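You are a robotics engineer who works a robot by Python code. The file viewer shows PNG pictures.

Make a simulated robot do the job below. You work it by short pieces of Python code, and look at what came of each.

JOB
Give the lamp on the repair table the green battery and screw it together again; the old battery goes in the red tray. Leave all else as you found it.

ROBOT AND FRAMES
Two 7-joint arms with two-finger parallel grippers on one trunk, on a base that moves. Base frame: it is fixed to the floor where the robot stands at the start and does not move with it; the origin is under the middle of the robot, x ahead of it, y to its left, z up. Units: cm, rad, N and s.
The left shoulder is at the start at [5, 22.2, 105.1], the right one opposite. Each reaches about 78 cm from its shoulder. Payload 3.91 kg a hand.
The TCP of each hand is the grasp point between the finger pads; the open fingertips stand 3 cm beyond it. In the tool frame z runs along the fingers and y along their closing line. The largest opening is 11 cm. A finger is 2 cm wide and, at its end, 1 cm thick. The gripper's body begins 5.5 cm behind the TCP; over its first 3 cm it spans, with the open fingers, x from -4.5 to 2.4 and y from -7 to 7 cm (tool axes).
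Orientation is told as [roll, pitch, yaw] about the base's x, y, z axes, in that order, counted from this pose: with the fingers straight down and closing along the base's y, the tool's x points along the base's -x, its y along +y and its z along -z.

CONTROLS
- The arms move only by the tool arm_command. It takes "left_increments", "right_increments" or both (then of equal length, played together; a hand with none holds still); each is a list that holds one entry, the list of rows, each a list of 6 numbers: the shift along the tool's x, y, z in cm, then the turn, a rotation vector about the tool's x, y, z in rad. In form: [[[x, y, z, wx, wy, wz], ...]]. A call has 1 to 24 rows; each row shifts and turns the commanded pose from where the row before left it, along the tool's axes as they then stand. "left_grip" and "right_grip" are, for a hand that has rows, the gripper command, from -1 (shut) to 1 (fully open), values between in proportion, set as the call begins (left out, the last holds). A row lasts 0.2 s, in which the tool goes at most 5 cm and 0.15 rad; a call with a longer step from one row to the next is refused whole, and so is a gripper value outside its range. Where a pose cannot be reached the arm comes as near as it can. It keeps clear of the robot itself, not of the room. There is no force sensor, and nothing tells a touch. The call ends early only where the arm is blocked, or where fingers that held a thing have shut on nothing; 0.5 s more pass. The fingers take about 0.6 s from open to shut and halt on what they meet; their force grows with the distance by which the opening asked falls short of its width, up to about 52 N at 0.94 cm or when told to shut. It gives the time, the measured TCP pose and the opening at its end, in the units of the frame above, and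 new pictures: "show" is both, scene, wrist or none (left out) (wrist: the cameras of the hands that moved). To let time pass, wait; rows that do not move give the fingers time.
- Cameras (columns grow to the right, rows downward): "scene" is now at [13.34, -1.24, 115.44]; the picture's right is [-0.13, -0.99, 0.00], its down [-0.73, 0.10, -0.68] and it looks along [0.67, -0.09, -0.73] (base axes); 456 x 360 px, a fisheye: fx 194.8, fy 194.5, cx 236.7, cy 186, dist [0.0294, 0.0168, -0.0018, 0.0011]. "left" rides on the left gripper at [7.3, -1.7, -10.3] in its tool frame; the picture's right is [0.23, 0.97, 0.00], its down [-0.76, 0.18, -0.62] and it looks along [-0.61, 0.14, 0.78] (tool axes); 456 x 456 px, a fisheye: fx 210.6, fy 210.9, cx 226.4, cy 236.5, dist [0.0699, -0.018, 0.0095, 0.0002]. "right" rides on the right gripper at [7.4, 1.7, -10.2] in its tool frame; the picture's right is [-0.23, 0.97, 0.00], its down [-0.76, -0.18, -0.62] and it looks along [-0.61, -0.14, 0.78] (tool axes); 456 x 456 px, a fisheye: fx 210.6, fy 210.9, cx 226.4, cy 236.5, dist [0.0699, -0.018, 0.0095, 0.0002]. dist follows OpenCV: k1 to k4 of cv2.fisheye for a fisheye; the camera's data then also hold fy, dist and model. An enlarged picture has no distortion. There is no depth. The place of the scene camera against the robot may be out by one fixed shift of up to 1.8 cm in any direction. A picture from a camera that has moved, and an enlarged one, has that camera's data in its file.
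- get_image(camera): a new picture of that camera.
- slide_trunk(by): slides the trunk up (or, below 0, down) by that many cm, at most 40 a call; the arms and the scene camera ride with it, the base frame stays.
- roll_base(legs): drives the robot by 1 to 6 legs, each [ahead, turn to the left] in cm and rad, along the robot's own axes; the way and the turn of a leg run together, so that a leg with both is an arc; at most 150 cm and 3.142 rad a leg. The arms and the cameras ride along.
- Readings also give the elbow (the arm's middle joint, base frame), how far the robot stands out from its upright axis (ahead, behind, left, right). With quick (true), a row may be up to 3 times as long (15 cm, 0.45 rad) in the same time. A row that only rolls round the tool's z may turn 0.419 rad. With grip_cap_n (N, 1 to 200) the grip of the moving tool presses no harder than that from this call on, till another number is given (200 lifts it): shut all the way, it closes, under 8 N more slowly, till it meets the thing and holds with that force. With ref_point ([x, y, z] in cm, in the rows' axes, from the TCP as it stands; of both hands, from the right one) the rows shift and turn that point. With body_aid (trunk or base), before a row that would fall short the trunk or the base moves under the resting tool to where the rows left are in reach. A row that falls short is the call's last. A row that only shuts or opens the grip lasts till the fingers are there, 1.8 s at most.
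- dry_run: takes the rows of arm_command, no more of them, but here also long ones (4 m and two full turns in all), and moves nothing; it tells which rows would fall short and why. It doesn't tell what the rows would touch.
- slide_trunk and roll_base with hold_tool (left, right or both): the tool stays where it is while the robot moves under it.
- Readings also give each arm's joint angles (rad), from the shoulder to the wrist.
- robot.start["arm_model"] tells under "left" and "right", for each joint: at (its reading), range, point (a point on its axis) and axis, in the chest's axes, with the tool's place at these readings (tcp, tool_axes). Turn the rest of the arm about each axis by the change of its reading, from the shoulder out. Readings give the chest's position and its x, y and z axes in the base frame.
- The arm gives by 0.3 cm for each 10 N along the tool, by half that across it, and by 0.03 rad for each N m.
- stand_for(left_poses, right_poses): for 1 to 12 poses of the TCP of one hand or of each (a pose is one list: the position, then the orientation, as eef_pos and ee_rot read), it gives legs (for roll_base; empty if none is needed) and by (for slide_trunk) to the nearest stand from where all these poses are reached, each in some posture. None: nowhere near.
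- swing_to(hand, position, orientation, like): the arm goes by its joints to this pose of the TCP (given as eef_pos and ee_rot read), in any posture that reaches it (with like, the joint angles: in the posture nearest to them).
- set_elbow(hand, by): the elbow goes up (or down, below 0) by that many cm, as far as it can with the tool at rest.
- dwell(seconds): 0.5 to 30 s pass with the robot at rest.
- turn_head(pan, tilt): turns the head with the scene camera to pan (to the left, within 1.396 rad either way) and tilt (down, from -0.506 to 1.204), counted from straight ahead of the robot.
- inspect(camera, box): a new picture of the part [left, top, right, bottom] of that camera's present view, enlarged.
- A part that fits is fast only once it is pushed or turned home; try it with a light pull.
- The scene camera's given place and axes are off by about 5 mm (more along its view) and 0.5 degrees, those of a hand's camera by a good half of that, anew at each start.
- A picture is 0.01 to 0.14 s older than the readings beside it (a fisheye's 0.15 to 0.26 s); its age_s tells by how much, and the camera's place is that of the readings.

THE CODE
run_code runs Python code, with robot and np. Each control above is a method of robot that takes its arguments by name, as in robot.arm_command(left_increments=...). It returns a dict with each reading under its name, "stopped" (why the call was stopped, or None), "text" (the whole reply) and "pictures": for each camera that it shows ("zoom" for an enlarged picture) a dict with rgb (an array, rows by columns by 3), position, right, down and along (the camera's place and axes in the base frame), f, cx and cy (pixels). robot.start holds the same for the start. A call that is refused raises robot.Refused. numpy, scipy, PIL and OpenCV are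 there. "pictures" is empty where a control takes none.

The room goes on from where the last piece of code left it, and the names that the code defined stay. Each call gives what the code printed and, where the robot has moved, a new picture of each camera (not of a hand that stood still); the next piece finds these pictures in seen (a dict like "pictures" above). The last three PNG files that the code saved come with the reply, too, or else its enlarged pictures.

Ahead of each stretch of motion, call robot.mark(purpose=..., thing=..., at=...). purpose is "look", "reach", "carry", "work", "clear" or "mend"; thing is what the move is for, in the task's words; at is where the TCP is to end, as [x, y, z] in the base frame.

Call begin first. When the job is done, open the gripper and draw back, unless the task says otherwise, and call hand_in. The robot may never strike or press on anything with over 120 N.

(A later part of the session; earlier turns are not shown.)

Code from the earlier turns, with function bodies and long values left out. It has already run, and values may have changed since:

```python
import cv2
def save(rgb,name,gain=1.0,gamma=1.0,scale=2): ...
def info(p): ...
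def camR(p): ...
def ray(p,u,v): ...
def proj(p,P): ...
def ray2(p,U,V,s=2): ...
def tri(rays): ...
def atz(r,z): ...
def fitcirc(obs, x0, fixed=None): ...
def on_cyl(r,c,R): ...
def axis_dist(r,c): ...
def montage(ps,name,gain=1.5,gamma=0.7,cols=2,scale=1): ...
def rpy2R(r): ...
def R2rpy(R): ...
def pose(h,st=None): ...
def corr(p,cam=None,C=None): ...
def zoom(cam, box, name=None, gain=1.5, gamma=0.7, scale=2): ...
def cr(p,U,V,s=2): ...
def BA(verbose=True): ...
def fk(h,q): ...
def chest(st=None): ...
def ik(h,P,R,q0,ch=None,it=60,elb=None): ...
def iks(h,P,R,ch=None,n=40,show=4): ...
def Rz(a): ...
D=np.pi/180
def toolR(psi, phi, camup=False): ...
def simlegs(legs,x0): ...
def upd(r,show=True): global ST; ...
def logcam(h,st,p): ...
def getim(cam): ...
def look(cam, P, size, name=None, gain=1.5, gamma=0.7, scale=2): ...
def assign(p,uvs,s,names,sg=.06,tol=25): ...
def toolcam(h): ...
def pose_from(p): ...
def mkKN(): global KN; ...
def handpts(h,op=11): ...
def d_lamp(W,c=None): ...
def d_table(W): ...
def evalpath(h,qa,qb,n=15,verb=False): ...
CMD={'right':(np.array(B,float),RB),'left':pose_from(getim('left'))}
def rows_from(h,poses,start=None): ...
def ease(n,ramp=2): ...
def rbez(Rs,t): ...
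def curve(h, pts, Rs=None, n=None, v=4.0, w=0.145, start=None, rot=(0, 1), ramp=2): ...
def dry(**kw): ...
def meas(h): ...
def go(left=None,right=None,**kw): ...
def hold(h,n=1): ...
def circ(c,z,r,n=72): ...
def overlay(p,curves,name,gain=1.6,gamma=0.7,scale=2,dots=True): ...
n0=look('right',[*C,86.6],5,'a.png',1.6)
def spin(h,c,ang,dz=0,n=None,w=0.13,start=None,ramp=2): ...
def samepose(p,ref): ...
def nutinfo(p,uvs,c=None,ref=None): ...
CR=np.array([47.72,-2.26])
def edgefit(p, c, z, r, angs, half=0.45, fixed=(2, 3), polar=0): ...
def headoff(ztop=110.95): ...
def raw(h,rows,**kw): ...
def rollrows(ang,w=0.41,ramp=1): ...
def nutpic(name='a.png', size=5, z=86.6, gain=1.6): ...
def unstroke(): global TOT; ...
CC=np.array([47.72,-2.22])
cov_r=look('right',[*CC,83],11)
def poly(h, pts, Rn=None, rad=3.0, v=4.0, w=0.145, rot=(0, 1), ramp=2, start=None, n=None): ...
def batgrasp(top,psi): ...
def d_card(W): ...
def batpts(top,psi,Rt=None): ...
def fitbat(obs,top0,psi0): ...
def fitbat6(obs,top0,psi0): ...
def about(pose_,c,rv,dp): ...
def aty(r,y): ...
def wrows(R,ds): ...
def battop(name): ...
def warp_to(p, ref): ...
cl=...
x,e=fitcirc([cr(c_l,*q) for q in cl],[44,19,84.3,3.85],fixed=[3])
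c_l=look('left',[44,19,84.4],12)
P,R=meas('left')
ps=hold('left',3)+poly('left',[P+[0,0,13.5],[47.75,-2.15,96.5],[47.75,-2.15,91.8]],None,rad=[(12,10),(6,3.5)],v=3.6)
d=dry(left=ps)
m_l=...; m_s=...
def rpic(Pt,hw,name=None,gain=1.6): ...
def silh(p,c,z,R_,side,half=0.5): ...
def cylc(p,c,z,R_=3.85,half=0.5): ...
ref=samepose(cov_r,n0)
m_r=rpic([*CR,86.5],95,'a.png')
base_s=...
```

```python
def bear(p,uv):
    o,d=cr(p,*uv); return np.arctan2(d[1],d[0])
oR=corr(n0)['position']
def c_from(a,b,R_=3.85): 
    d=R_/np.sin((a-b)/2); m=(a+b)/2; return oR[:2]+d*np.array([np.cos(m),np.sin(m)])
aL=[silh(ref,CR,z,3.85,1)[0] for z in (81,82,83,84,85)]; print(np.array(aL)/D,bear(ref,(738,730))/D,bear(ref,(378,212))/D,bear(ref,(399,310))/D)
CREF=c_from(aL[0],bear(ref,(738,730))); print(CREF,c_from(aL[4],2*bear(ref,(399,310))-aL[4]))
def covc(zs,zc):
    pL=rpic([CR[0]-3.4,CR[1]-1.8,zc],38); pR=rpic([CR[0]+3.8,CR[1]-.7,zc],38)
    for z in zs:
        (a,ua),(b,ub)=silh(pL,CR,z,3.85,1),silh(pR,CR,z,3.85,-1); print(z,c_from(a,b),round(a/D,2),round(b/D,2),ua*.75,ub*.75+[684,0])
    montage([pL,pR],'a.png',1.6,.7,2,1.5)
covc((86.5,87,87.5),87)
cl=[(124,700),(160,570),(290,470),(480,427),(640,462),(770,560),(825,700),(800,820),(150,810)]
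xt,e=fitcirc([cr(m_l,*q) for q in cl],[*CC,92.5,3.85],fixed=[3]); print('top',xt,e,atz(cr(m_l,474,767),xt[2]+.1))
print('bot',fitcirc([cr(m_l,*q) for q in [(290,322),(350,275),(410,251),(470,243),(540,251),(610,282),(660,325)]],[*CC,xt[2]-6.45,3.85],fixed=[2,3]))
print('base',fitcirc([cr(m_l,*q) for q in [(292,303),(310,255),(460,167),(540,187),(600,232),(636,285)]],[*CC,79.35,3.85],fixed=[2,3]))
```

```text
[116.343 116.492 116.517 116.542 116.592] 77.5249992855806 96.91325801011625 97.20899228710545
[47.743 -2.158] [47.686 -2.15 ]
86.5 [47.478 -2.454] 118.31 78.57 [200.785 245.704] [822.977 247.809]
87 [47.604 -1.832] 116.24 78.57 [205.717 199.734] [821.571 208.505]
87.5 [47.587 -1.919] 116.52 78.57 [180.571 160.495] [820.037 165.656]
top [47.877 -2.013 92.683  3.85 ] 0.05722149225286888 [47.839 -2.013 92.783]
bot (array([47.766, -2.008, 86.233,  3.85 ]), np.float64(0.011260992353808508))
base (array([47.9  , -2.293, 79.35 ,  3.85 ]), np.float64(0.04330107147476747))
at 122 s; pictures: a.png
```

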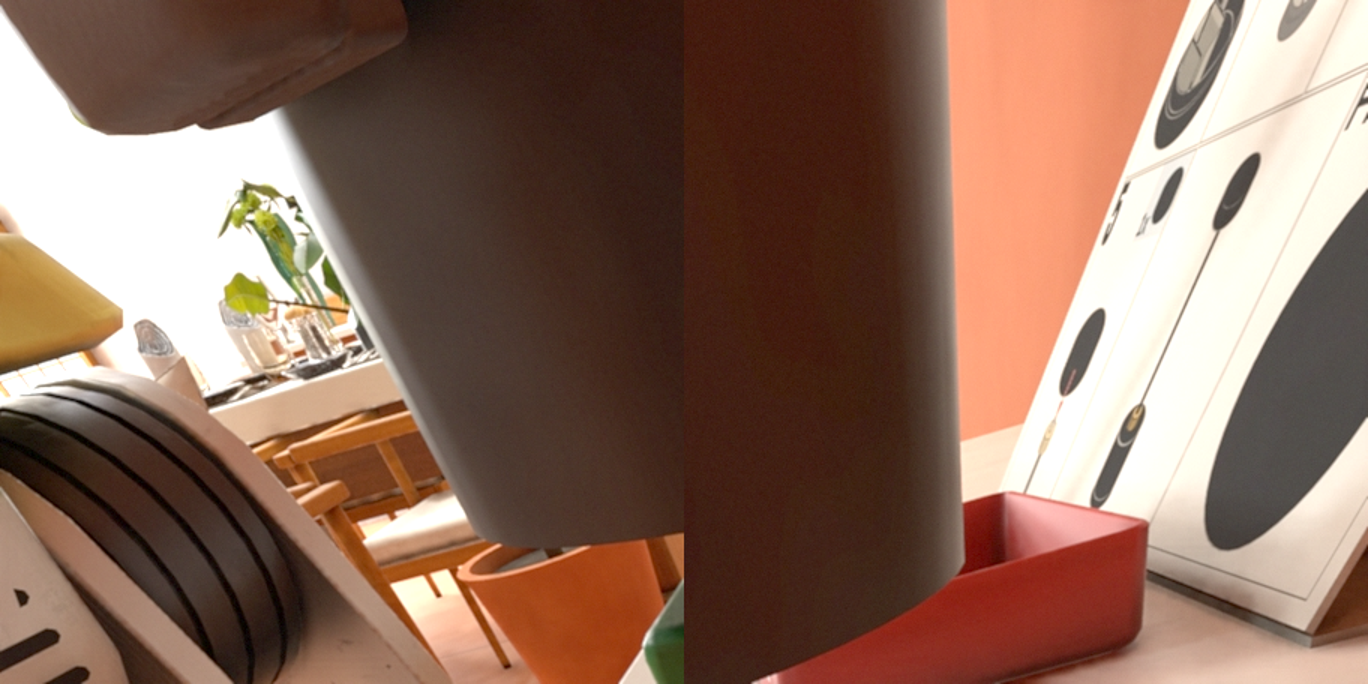

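```python
def covpics(zc):
    pL=rpic([CR[0]-3.4,CR[1]-1.8,zc],38); pR=rpic([CR[0]+3.8,CR[1]-.7,zc],38); return pL,pR
pL,pR=covpics(87)
a=[bear(pL,(u/.75,v/.75)) for u,v in [(275,110),(385,365),(470,525)]]; b=[bear(pR,((u-684)/.75,v/.75)) for u,v in [(947,10),(962,470)]]
print(np.array(a)/D,np.array(b)/D,c_from(np.mean(a),np.mean(b)),CREF); print(meas('left')[1][:,2])
montage([pL,pR],'a.png',1.6,.7,2,0.5)
```

```text
[115.709 116.511 116.55 ] [78.493 78.534] [47.612 -1.855] [47.743 -2.158]
[ 0.     0.003 -1.   ]
at 122 s; pictures: a.png
```

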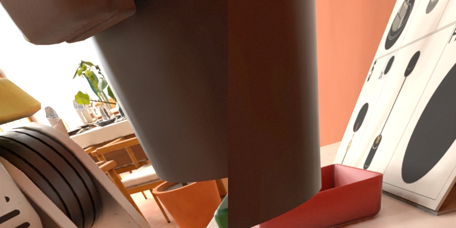

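```python
CMD['left']=meas('left'); P,R=CMD['left']
Pn,Rn=about(CMD['left'],P-[0,0,5.5],np.array([0,-0.007,0]),np.array([0.12,-0.23,0]))
ps=[(Pn-[0,0,dz],Rn) for dz in (0.5,1.5,2.8,4.0,4.8,5.1)]
r=go(left=ps+[ps[-1]]*2)
pL,pR=covpics(83); montage([pL,pR],'a.png',1.6,.7,2,1.5)
m_l=look('left',[*CC,84],13,'b.png',2.0,0.6); m_s=look('scene',[*CC,83],14,'c.png',2.0,0.6)
```

```text
t 123.2 stopped None chest [14.47, 17.8, 119.99]
left P [47.806 -2.271 86.79 ] err [ 0.053 -0.018  0.215] roterr [-0.006 -0.002  0.001] open 7.68 
   q [1.522, -0.239, -2.023, 1.286, 1.642, -1.136, 1.122] elbow [49.89, 23.81, 117.5]
["left joints allow a turn about the tool's z of: [4.014, -1.92]"]
at 123 s; pictures: scene, left, a.png, b.png, c.png
```

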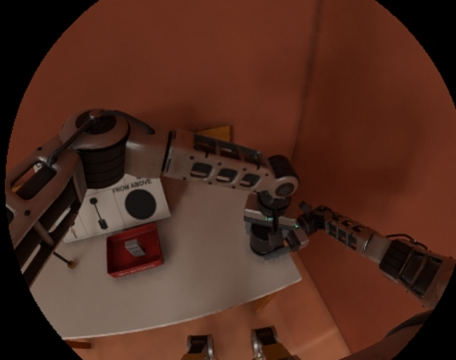

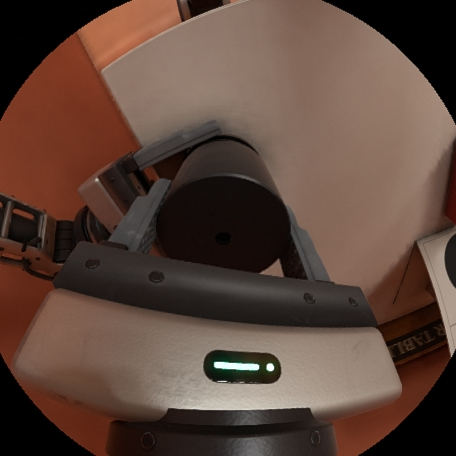

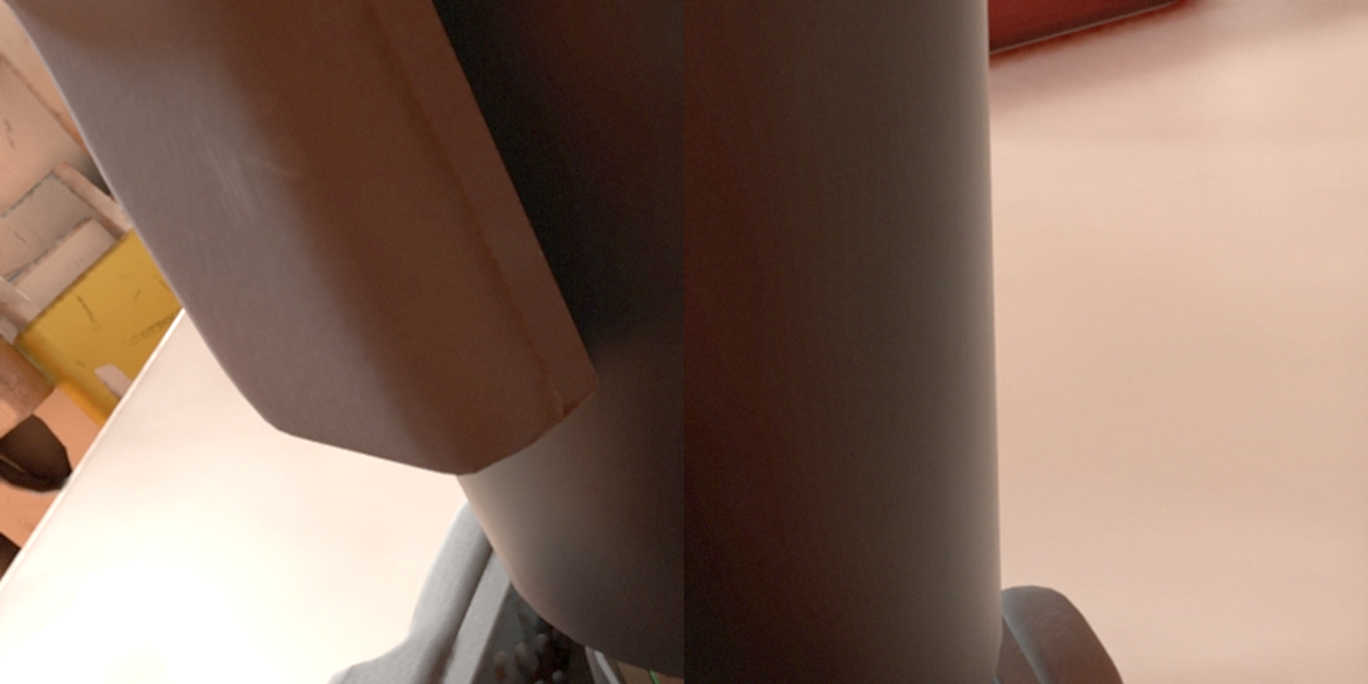

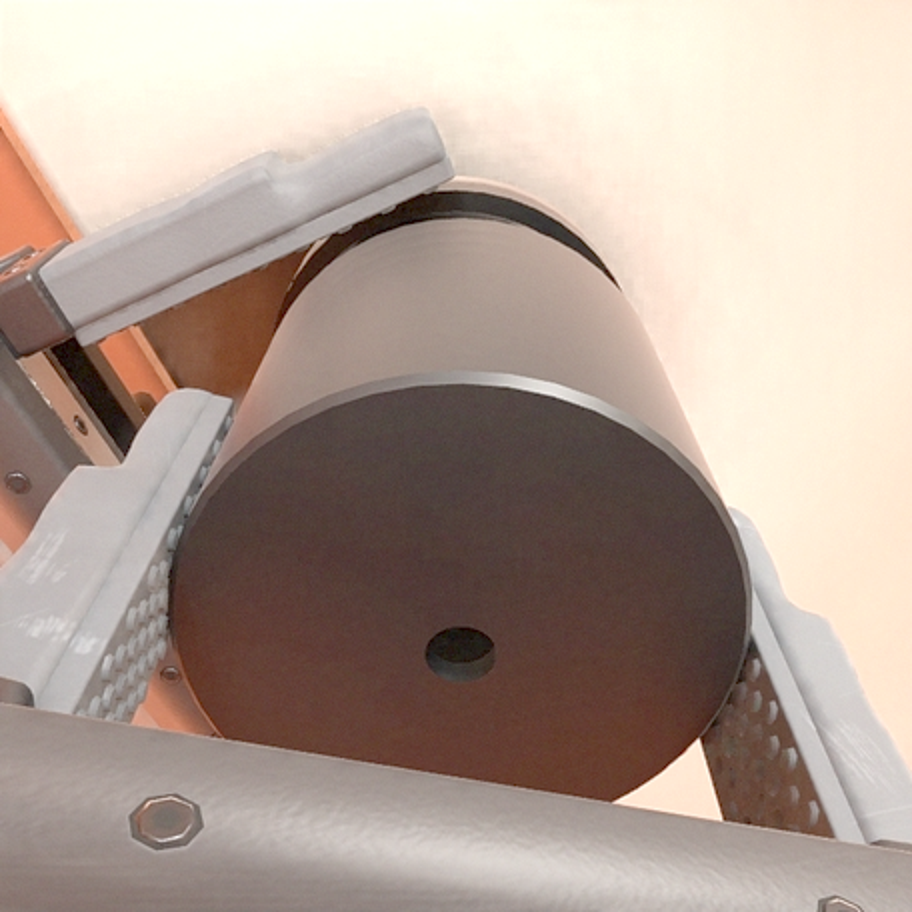

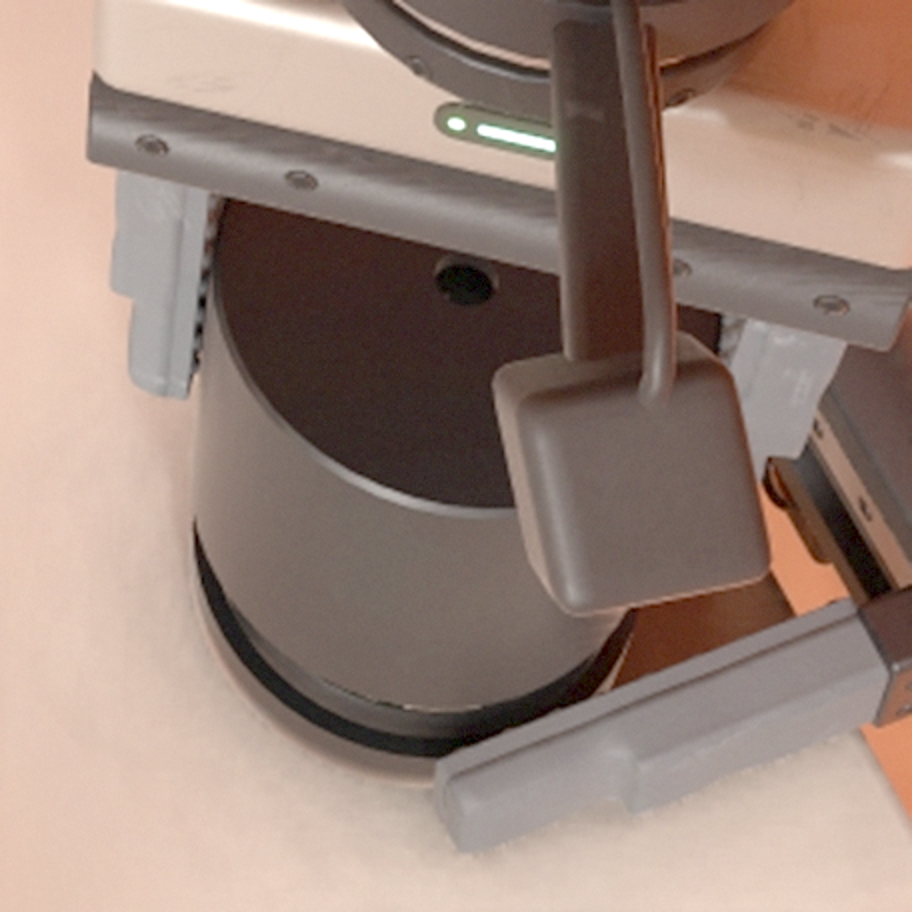

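```python
a=[bear(pL,(u/.75,v/.75)) for u,v in [(457,478),(510,578)]]; b=[bear(pR,((u-684)/.75,v/.75)) for u,v in [(988,20),(1001,580)]]
print(np.array(a)/D,np.array(b)/D,c_from(np.mean(a),b[1]),CREF)
xt,e=fitcirc([cr(m_l,*q) for q in [(168,610),(200,490),(310,402),(460,371),(590,397),(700,472),(753,590),(725,700),(650,780),(200,715)]],[*CC,87.7,3.85],fixed=[3]); print('top',xt,e,atz(cr(m_l,461,654),xt[2]+.1))
print('bot',fitcirc([cr(m_l,*q) for q in [(300,298),(345,252),(400,227),(460,217),(530,230),(590,261)]],[*CC,xt[2]-6.45,3.85],fixed=[2,3]))
print('base',fitcirc([cr(m_l,*q) for q in [(283,303),(310,258),(460,190),(530,204),(585,238),(612,275)]],[*CC,79.4,3.85],fixed=[2,3]))
print('scene base',fitcirc([cr(m_s,*q) for q in [(194,550),(215,635),(270,705),(340,743),(420,757),(625,650)]],[*CC,79.35,3.85],fixed=[2,3]),'bot',fitcirc([cr(m_s,*q) for q in [(210,570),(260,640),(330,688),(440,711),(520,698)]],[*CC,81.2,3.85],fixed=[2,3]),'hole',atz(cr(m_s,466,278),87.75))
```

```text
[115.872 115.864] [77.368 77.303] [47.805 -2.077] [47.743 -2.158]
top [47.961 -2.284 87.803  3.85 ] 0.03341711198617148 [47.955 -2.253 87.903]
bot (array([47.949, -2.249, 81.353,  3.85 ]), np.float64(0.03233849424801649))
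base (array([47.868, -2.381, 79.4  ,  3.85 ]), np.float64(0.03990350269378551))
scene base (array([47.6  , -2.196, 79.35 ,  3.85 ]), np.float64(0.07880960658890501)) bot (array([47.698, -2.095, 81.2  ,  3.85 ]), np.float64(0.017540744009847398)) hole [47.773 -2.205 87.75 ]
at 123 s; pictures: none, as the robot has not moved
```

```python
Pc,Rc=CMD['left']
ps=[(Pc+[-0.08,-0.07,-dz],Rc) for dz in (0.15,0.5,0.9,1.3,1.7,2.05)]; ps+=[ps[-1]]*2
robot.mark(purpose='work',thing='lamp cover',at=[47.7,-2.3,84.85])
r=go(left=ps,right=hold('right',len(ps)),right_grip=0.5); print(r['left_eef_pos'])
m_r=look('right',[*CC,83],11); montage([warp_to(cov_r,m_r),m_r],'a.png',1.8,.6,2,1.5)
m_l=look('left',[*CC,84],13,'b.png',2.0,0.6)
```

```text
t 124.9 stopped None chest [14.35, 17.86, 120.11]
left P [47.72  -2.607 85.291] err [ 0.047 -0.284  0.765] roterr [-0.005 -0.002  0.   ] open 7.68 
   q [1.48, -0.258, -2.039, 1.243, 1.623, -1.122, 1.11] elbow [49.47, 23.44, 116.39]
right P [47.708 -3.672 79.288] err [-0.112  0.188 -0.112] roterr [-0.    -0.005 -0.001] open 8.28 
   q [0.454, 0.565, -0.88, 0.932, -0.766, 1.497, -2.126] elbow [23.97, -22.1, 97.22]
["left joints allow a turn about the tool's z of: [4.014, -1.92]", "right joints allow a turn about the tool's z of: [5.585, -0.873]"]
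[47.85, -2.41, 85.27]
at 125 s; pictures: scene, right, left, a.png, b.png
```

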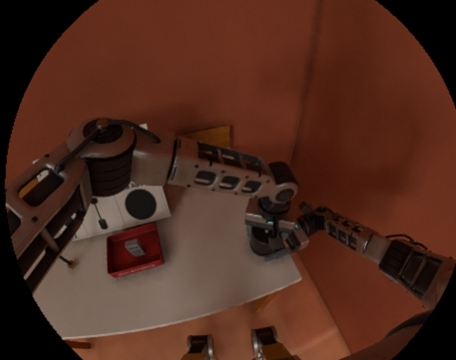

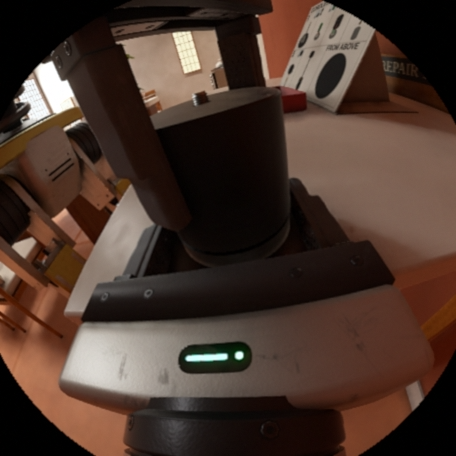

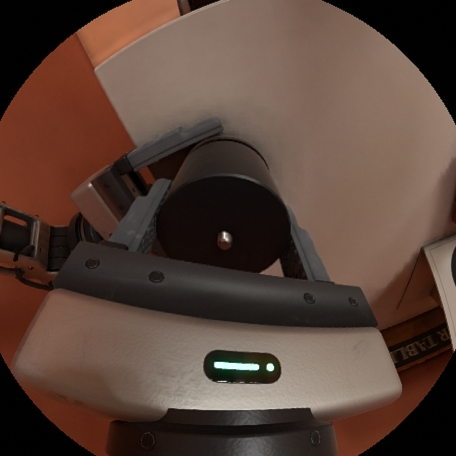

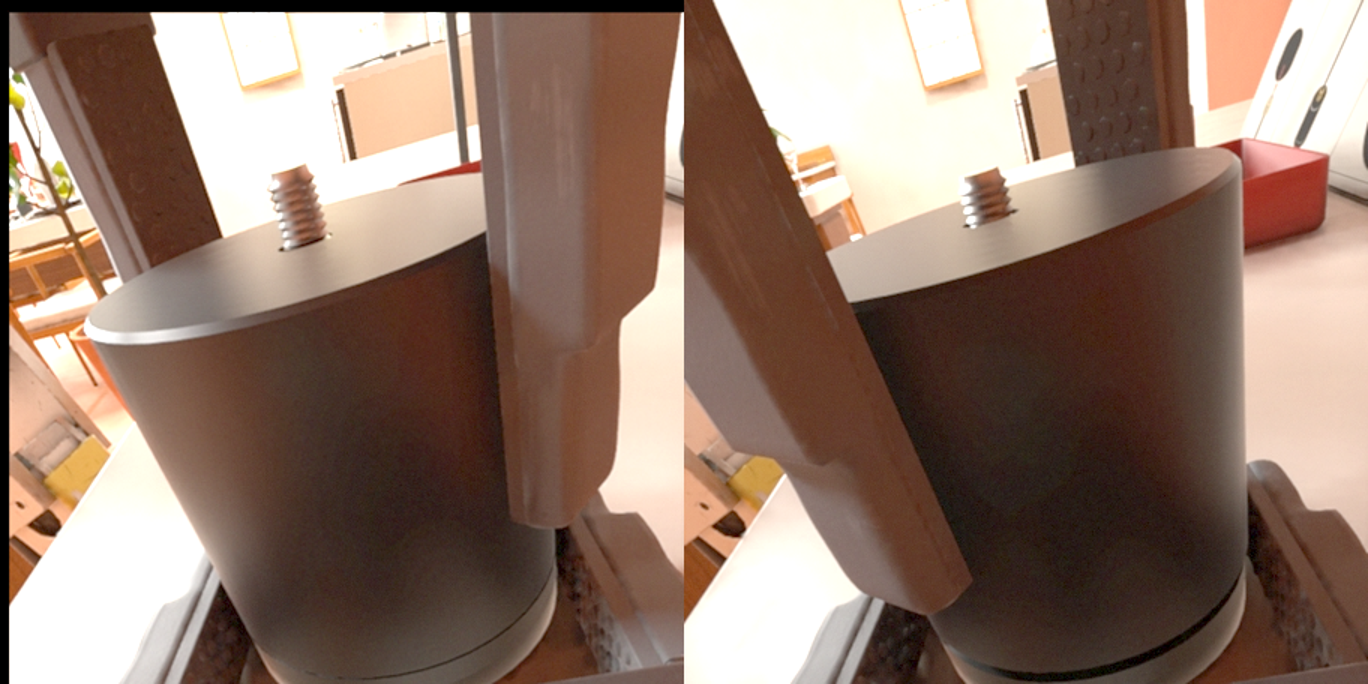

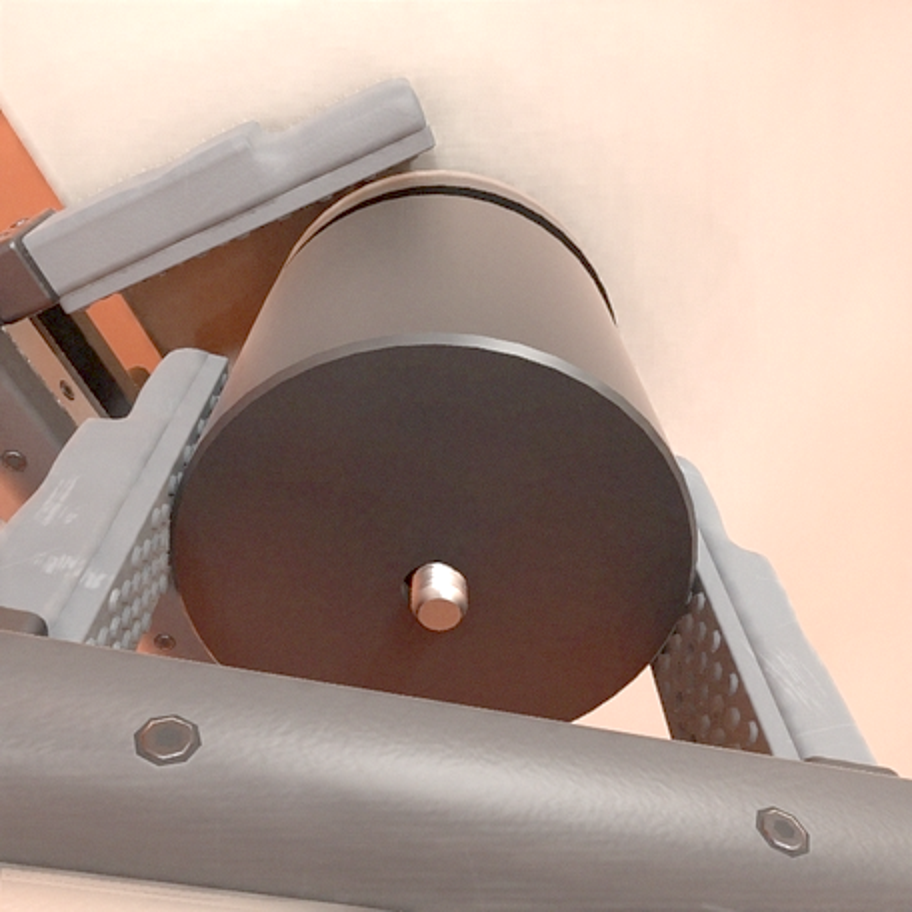

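```python
q_l=look('left',[47.85,-2.35,86.4],3); q_s=look('scene',[47.65,-2.25,86.4],3); q_r=rpic([*CR,86.5],16); q_r2=rpic([48,-5.5,79.6],50)
montage([q_l,q_s,q_r,q_r2],'a.png',2.2,.55,2,1.5)
```

```text
at 125 s; pictures: a.png
```

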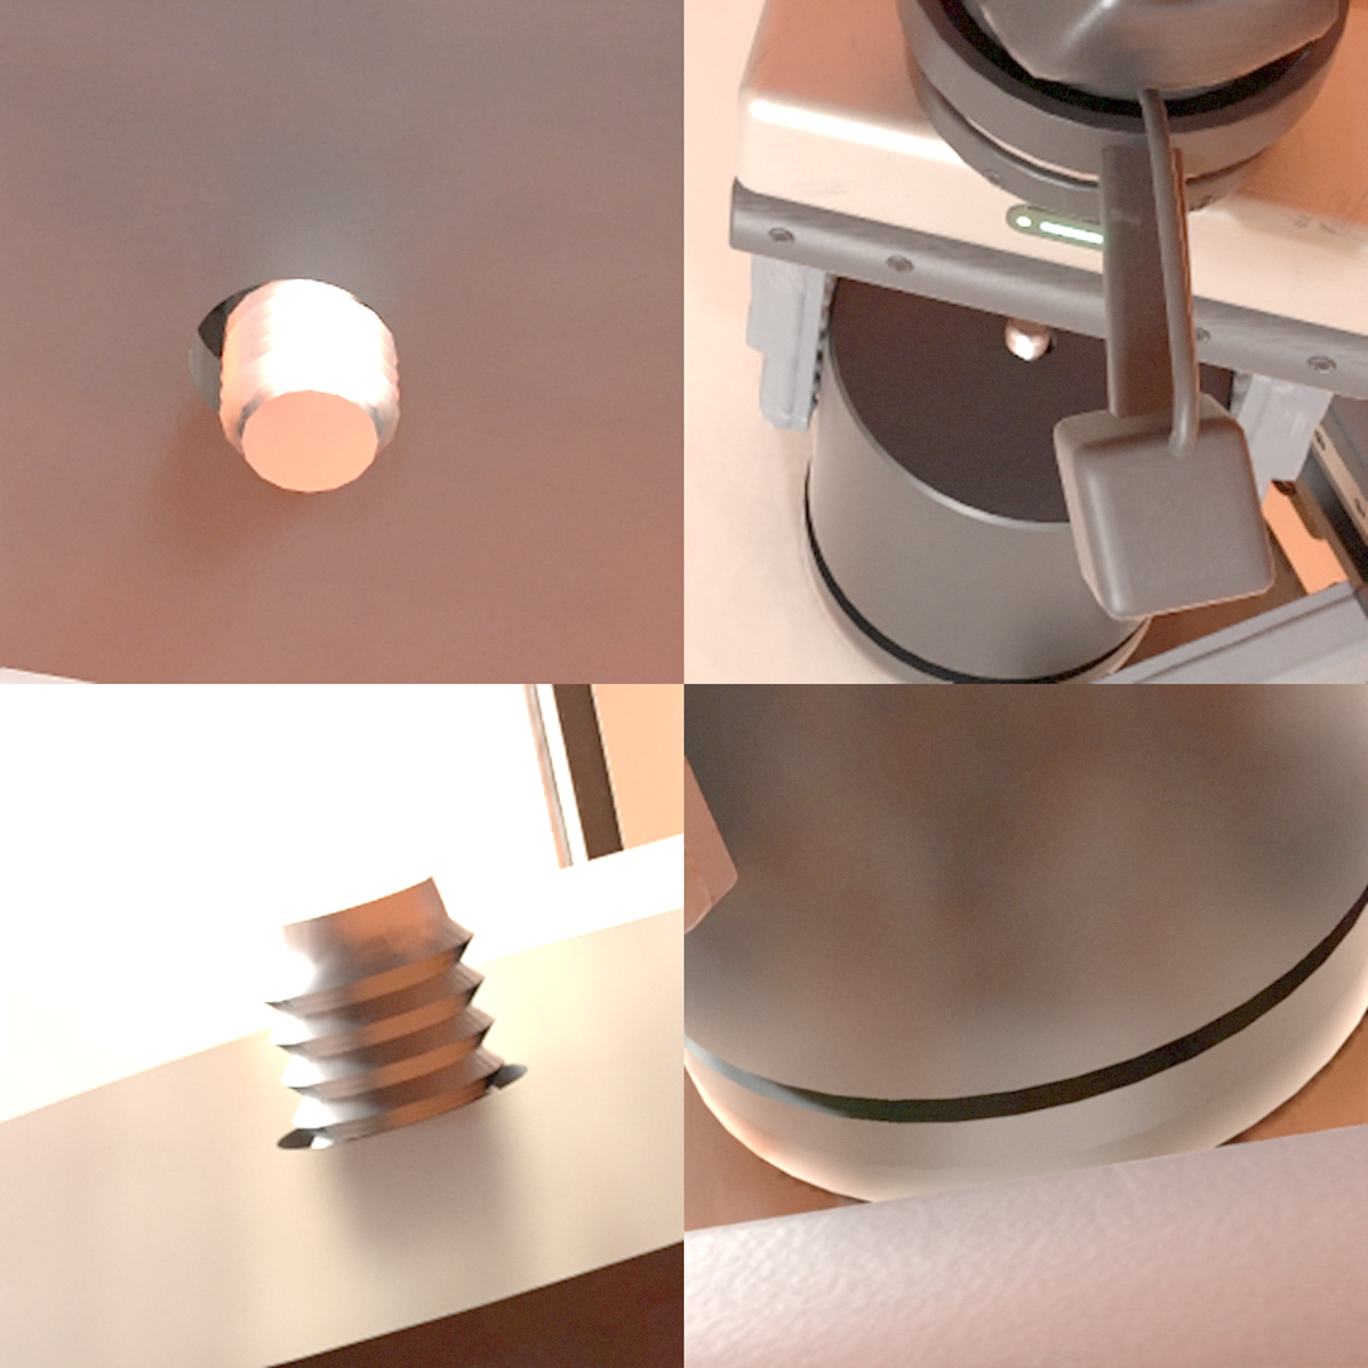

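```python
Pc,Rc=CMD['left']
ps=[(Pc+d_,Rc) for d_ in ([0,0.05,0.75],[0.02,0.2,0.8],[0.02,0.2,0.5],[0.02,0.2,0.2],[0.02,0.2,0])]; ps+=[ps[-1]]*2
r=go(left=ps); print(r['left_eef_pos'])
q_l=look('left',[47.85,-2.35,86.2],3); q_r=rpic([*CR,86.5],16); q_r2=rpic([48,-5.5,79.6],50); q_l2=look('left',[*CC,84],13)
montage([q_l,q_l2,q_r,q_r2],'a.png',2.2,.55,2,1.5)
```

```text
t 126.4 stopped None chest [14.36, 17.76, 120.13]
left P [47.707 -2.261 85.307] err [ 0.014 -0.138  0.782] roterr [-0.01  -0.003 -0.   ] open 7.68 
   q [1.482, -0.244, -2.035, 1.26, 1.613, -1.117, 1.117] elbow [49.74, 24.02, 116.62]
["left joints allow a turn about the tool's z of: [4.014, -1.92]"]
[47.78, -2.32, 85.21]
at 126 s; pictures: scene, a.png
```

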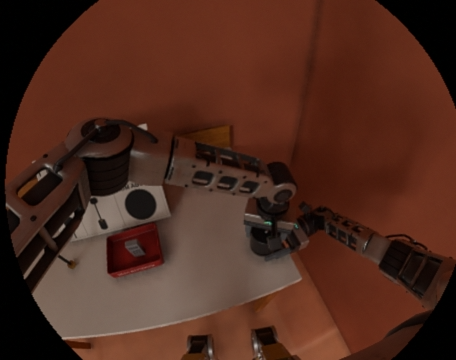

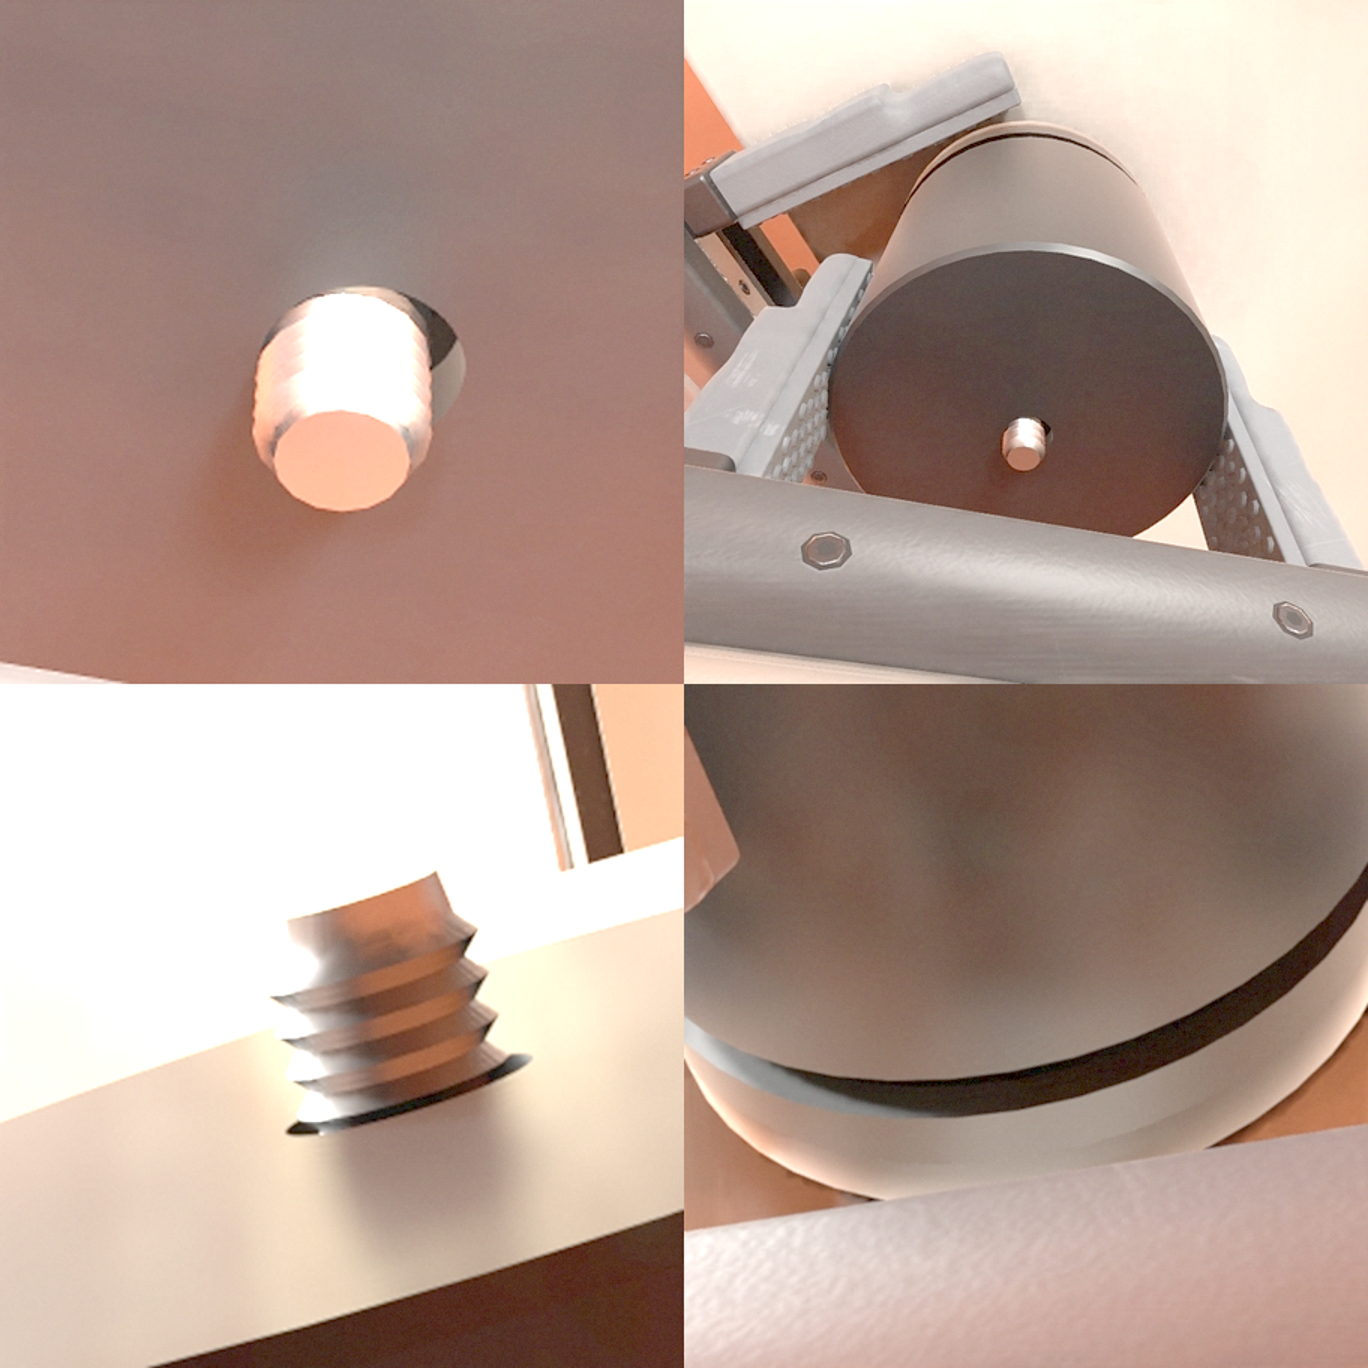

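```python
Pc,Rc=CMD['left']
ps=[(Pc+d_,Rc) for d_ in ([0,-0.05,0.55],[0,-0.1,0.55],[0,-0.15,0.55])]; ps+=[ps[-1]]*2
r=go(left=ps); print(r['left_eef_pos'])
def seatpics():
    q_l=look('left',[47.85,-2.35,86.2],3); q_r=rpic([*CR,86.5],16); q_r2=rpic([48,-5.5,79.6],50); q_l2=look('left',[*CC,84],13)
    montage([q_l,q_l2,q_r,q_r2],'a.png',2.0,.55,2,1.5)
seatpics()
```

```text
t 127.5 stopped None chest [14.46, 17.66, 120.01]
left P [47.79  -2.256 85.282] err [0.097 0.017 0.207] roterr [-0.002 -0.001 -0.   ] open 7.68 
   q [1.48, -0.248, -2.033, 1.255, 1.616, -1.127, 1.114] elbow [49.76, 23.8, 116.65]
["left joints allow a turn about the tool's z of: [4.014, -1.92]"]
[47.83, -2.33, 85.22]
at 128 s; pictures: scene, a.png
```

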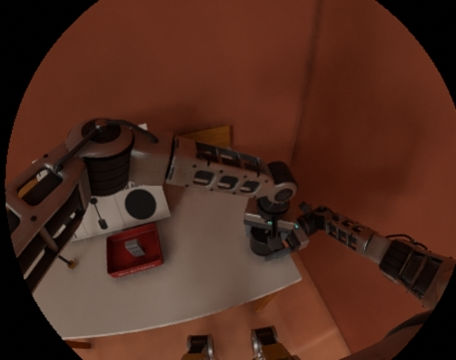

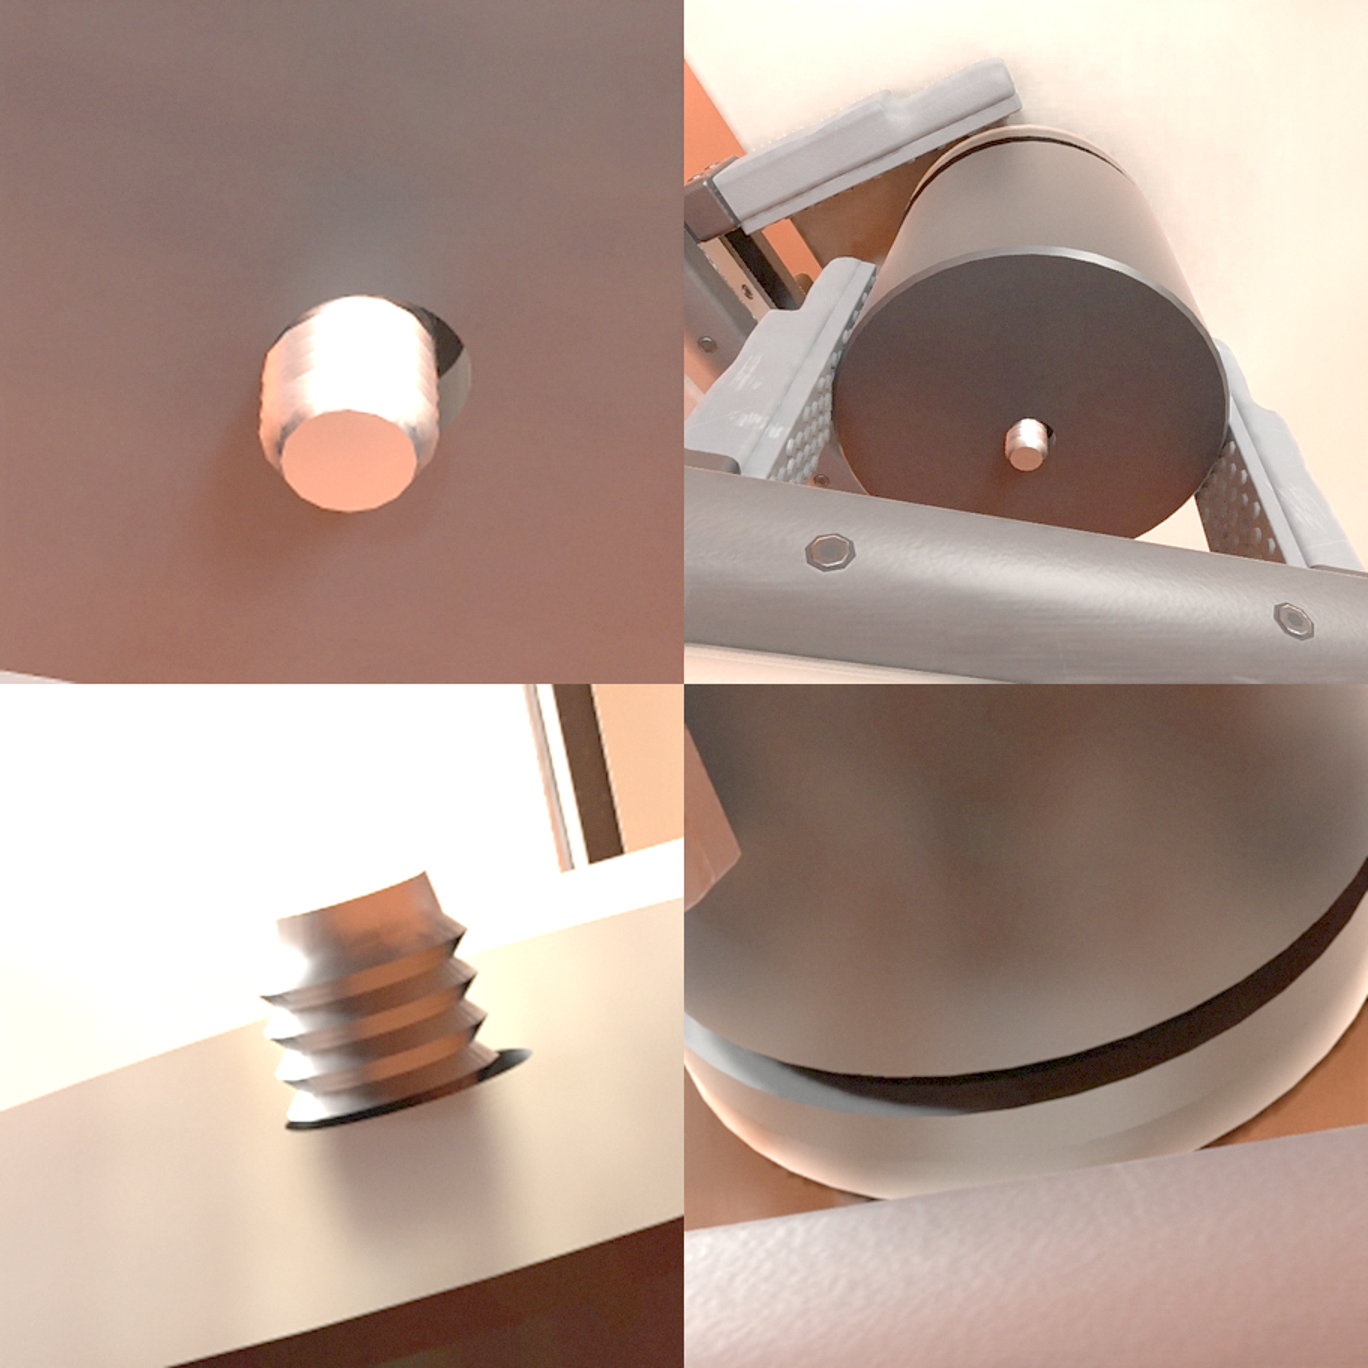

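```python
Pc,Rc=CMD['left']
ps=[(Pc-s_*Rc[:,1],Rc) for s_ in (0.08,0.16)]; ps+=[ps[-1]]*2
r=go(left=ps); print(r['left_eef_pos']); seatpics()
```

```text
t 128.4 stopped None chest [14.48, 17.66, 120.01]
left P [47.798 -2.453 85.322] err [ 0.196 -0.05   0.248] roterr [-0.002 -0.001 -0.001] open 7.68 
   q [1.478, -0.253, -2.032, 1.251, 1.614, -1.127, 1.115] elbow [49.47, 23.58, 116.44]
["left joints allow a turn about the tool's z of: [4.014, -1.92]"]
[47.76, -2.33, 85.25]
at 128 s; pictures: scene, a.png
```

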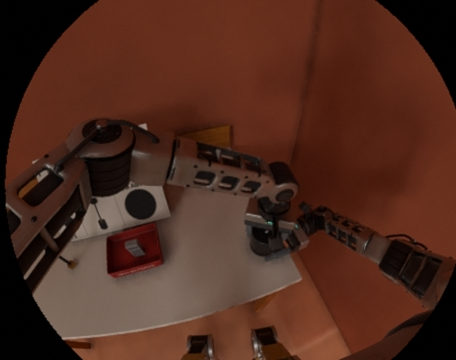

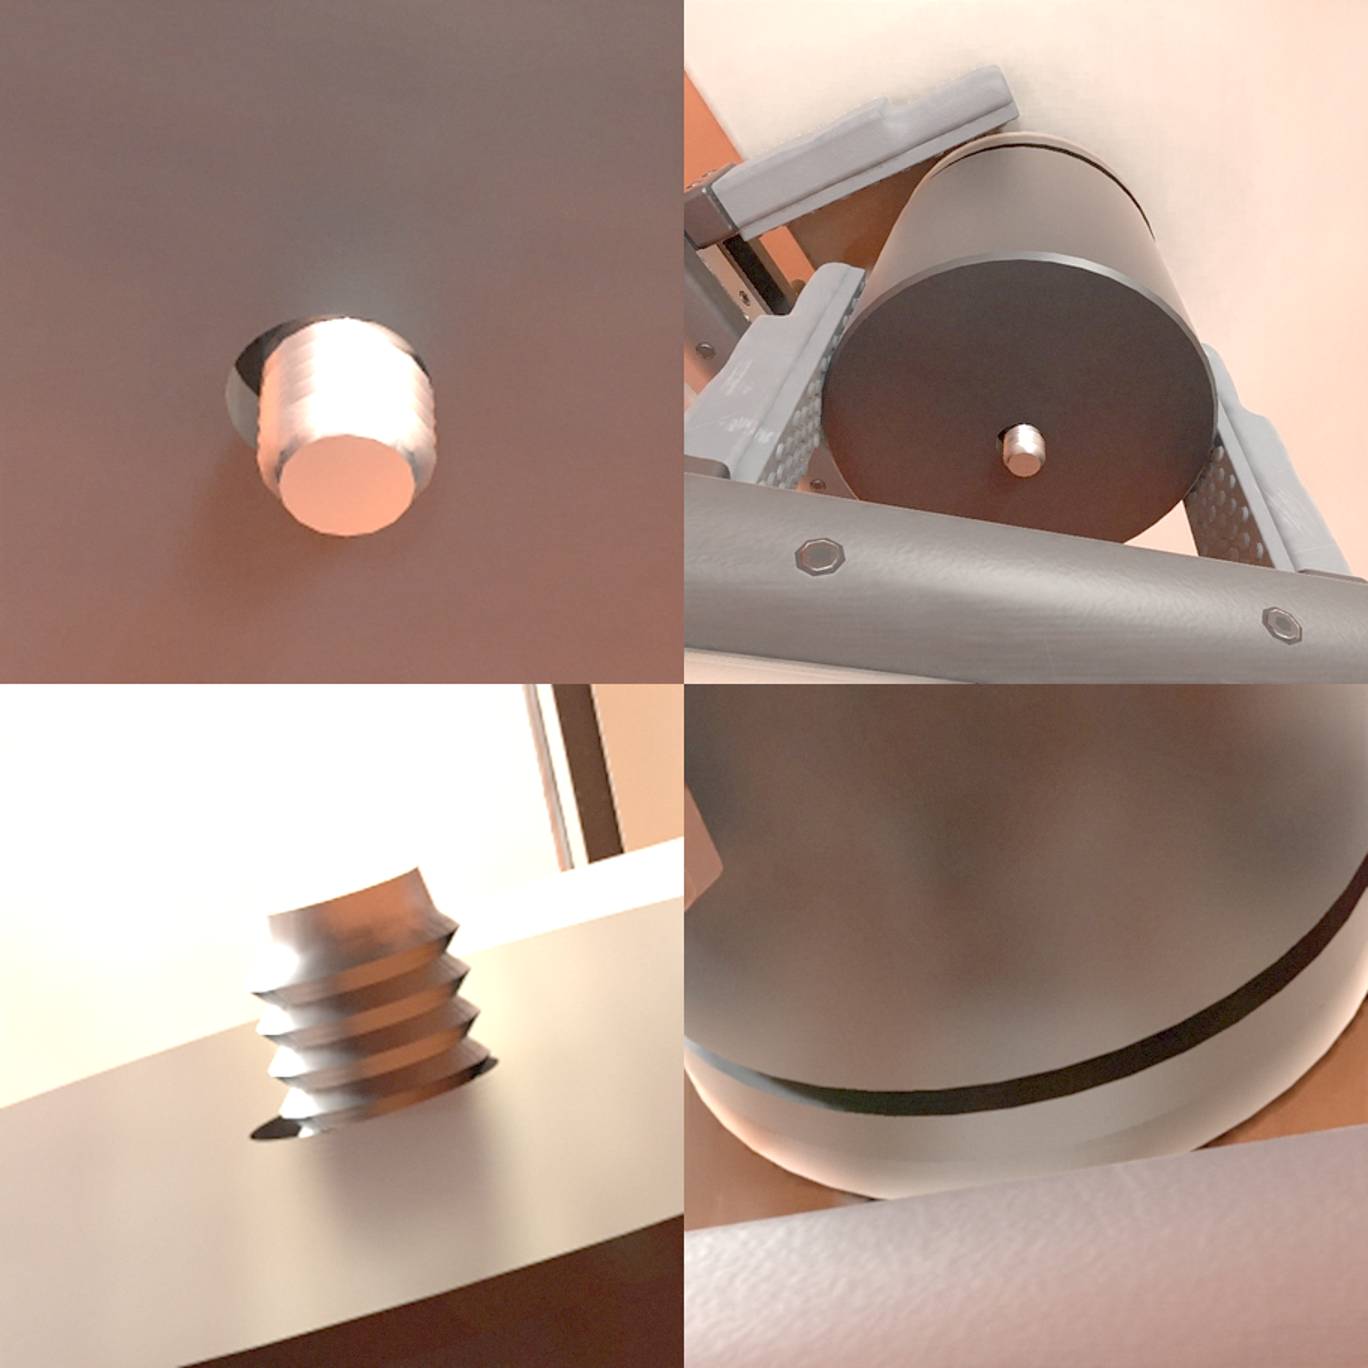

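```python
def lpic(box=(205,217,245,257)): return zoom('left',box)
hole0=lpic()
Pc,Rc=CMD['left']
ps=[(Pc+[0,0,0.2],Rc),(Pc+[0,0,0.2]+0.13*Rc[:,1],Rc)]; ps+=[ps[-1]]*2
robot.mark(purpose='mend',thing='lamp cover',at=[47.7,-2.3,84.9])
r=go(left=ps,left_grip=0.5); print(r['left_eef_pos']); seatpics()
montage([hole0,lpic()],'b.png',2,.55,2,1.5)
```

```text
t 129.3 stopped None chest [14.46, 17.66, 120.01]
left P [47.866 -2.294 85.51 ] err [0.19  0.003 0.235] roterr [-0.003 -0.001 -0.   ] open 8.28 
   q [1.485, -0.246, -2.028, 1.258, 1.618, -1.131, 1.115] elbow [49.76, 23.61, 116.67]
["left joints allow a turn about the tool's z of: [4.014, -1.92]"]
[47.96, -2.37, 85.51]
at 129 s; pictures: scene, left, a.png, b.png
```

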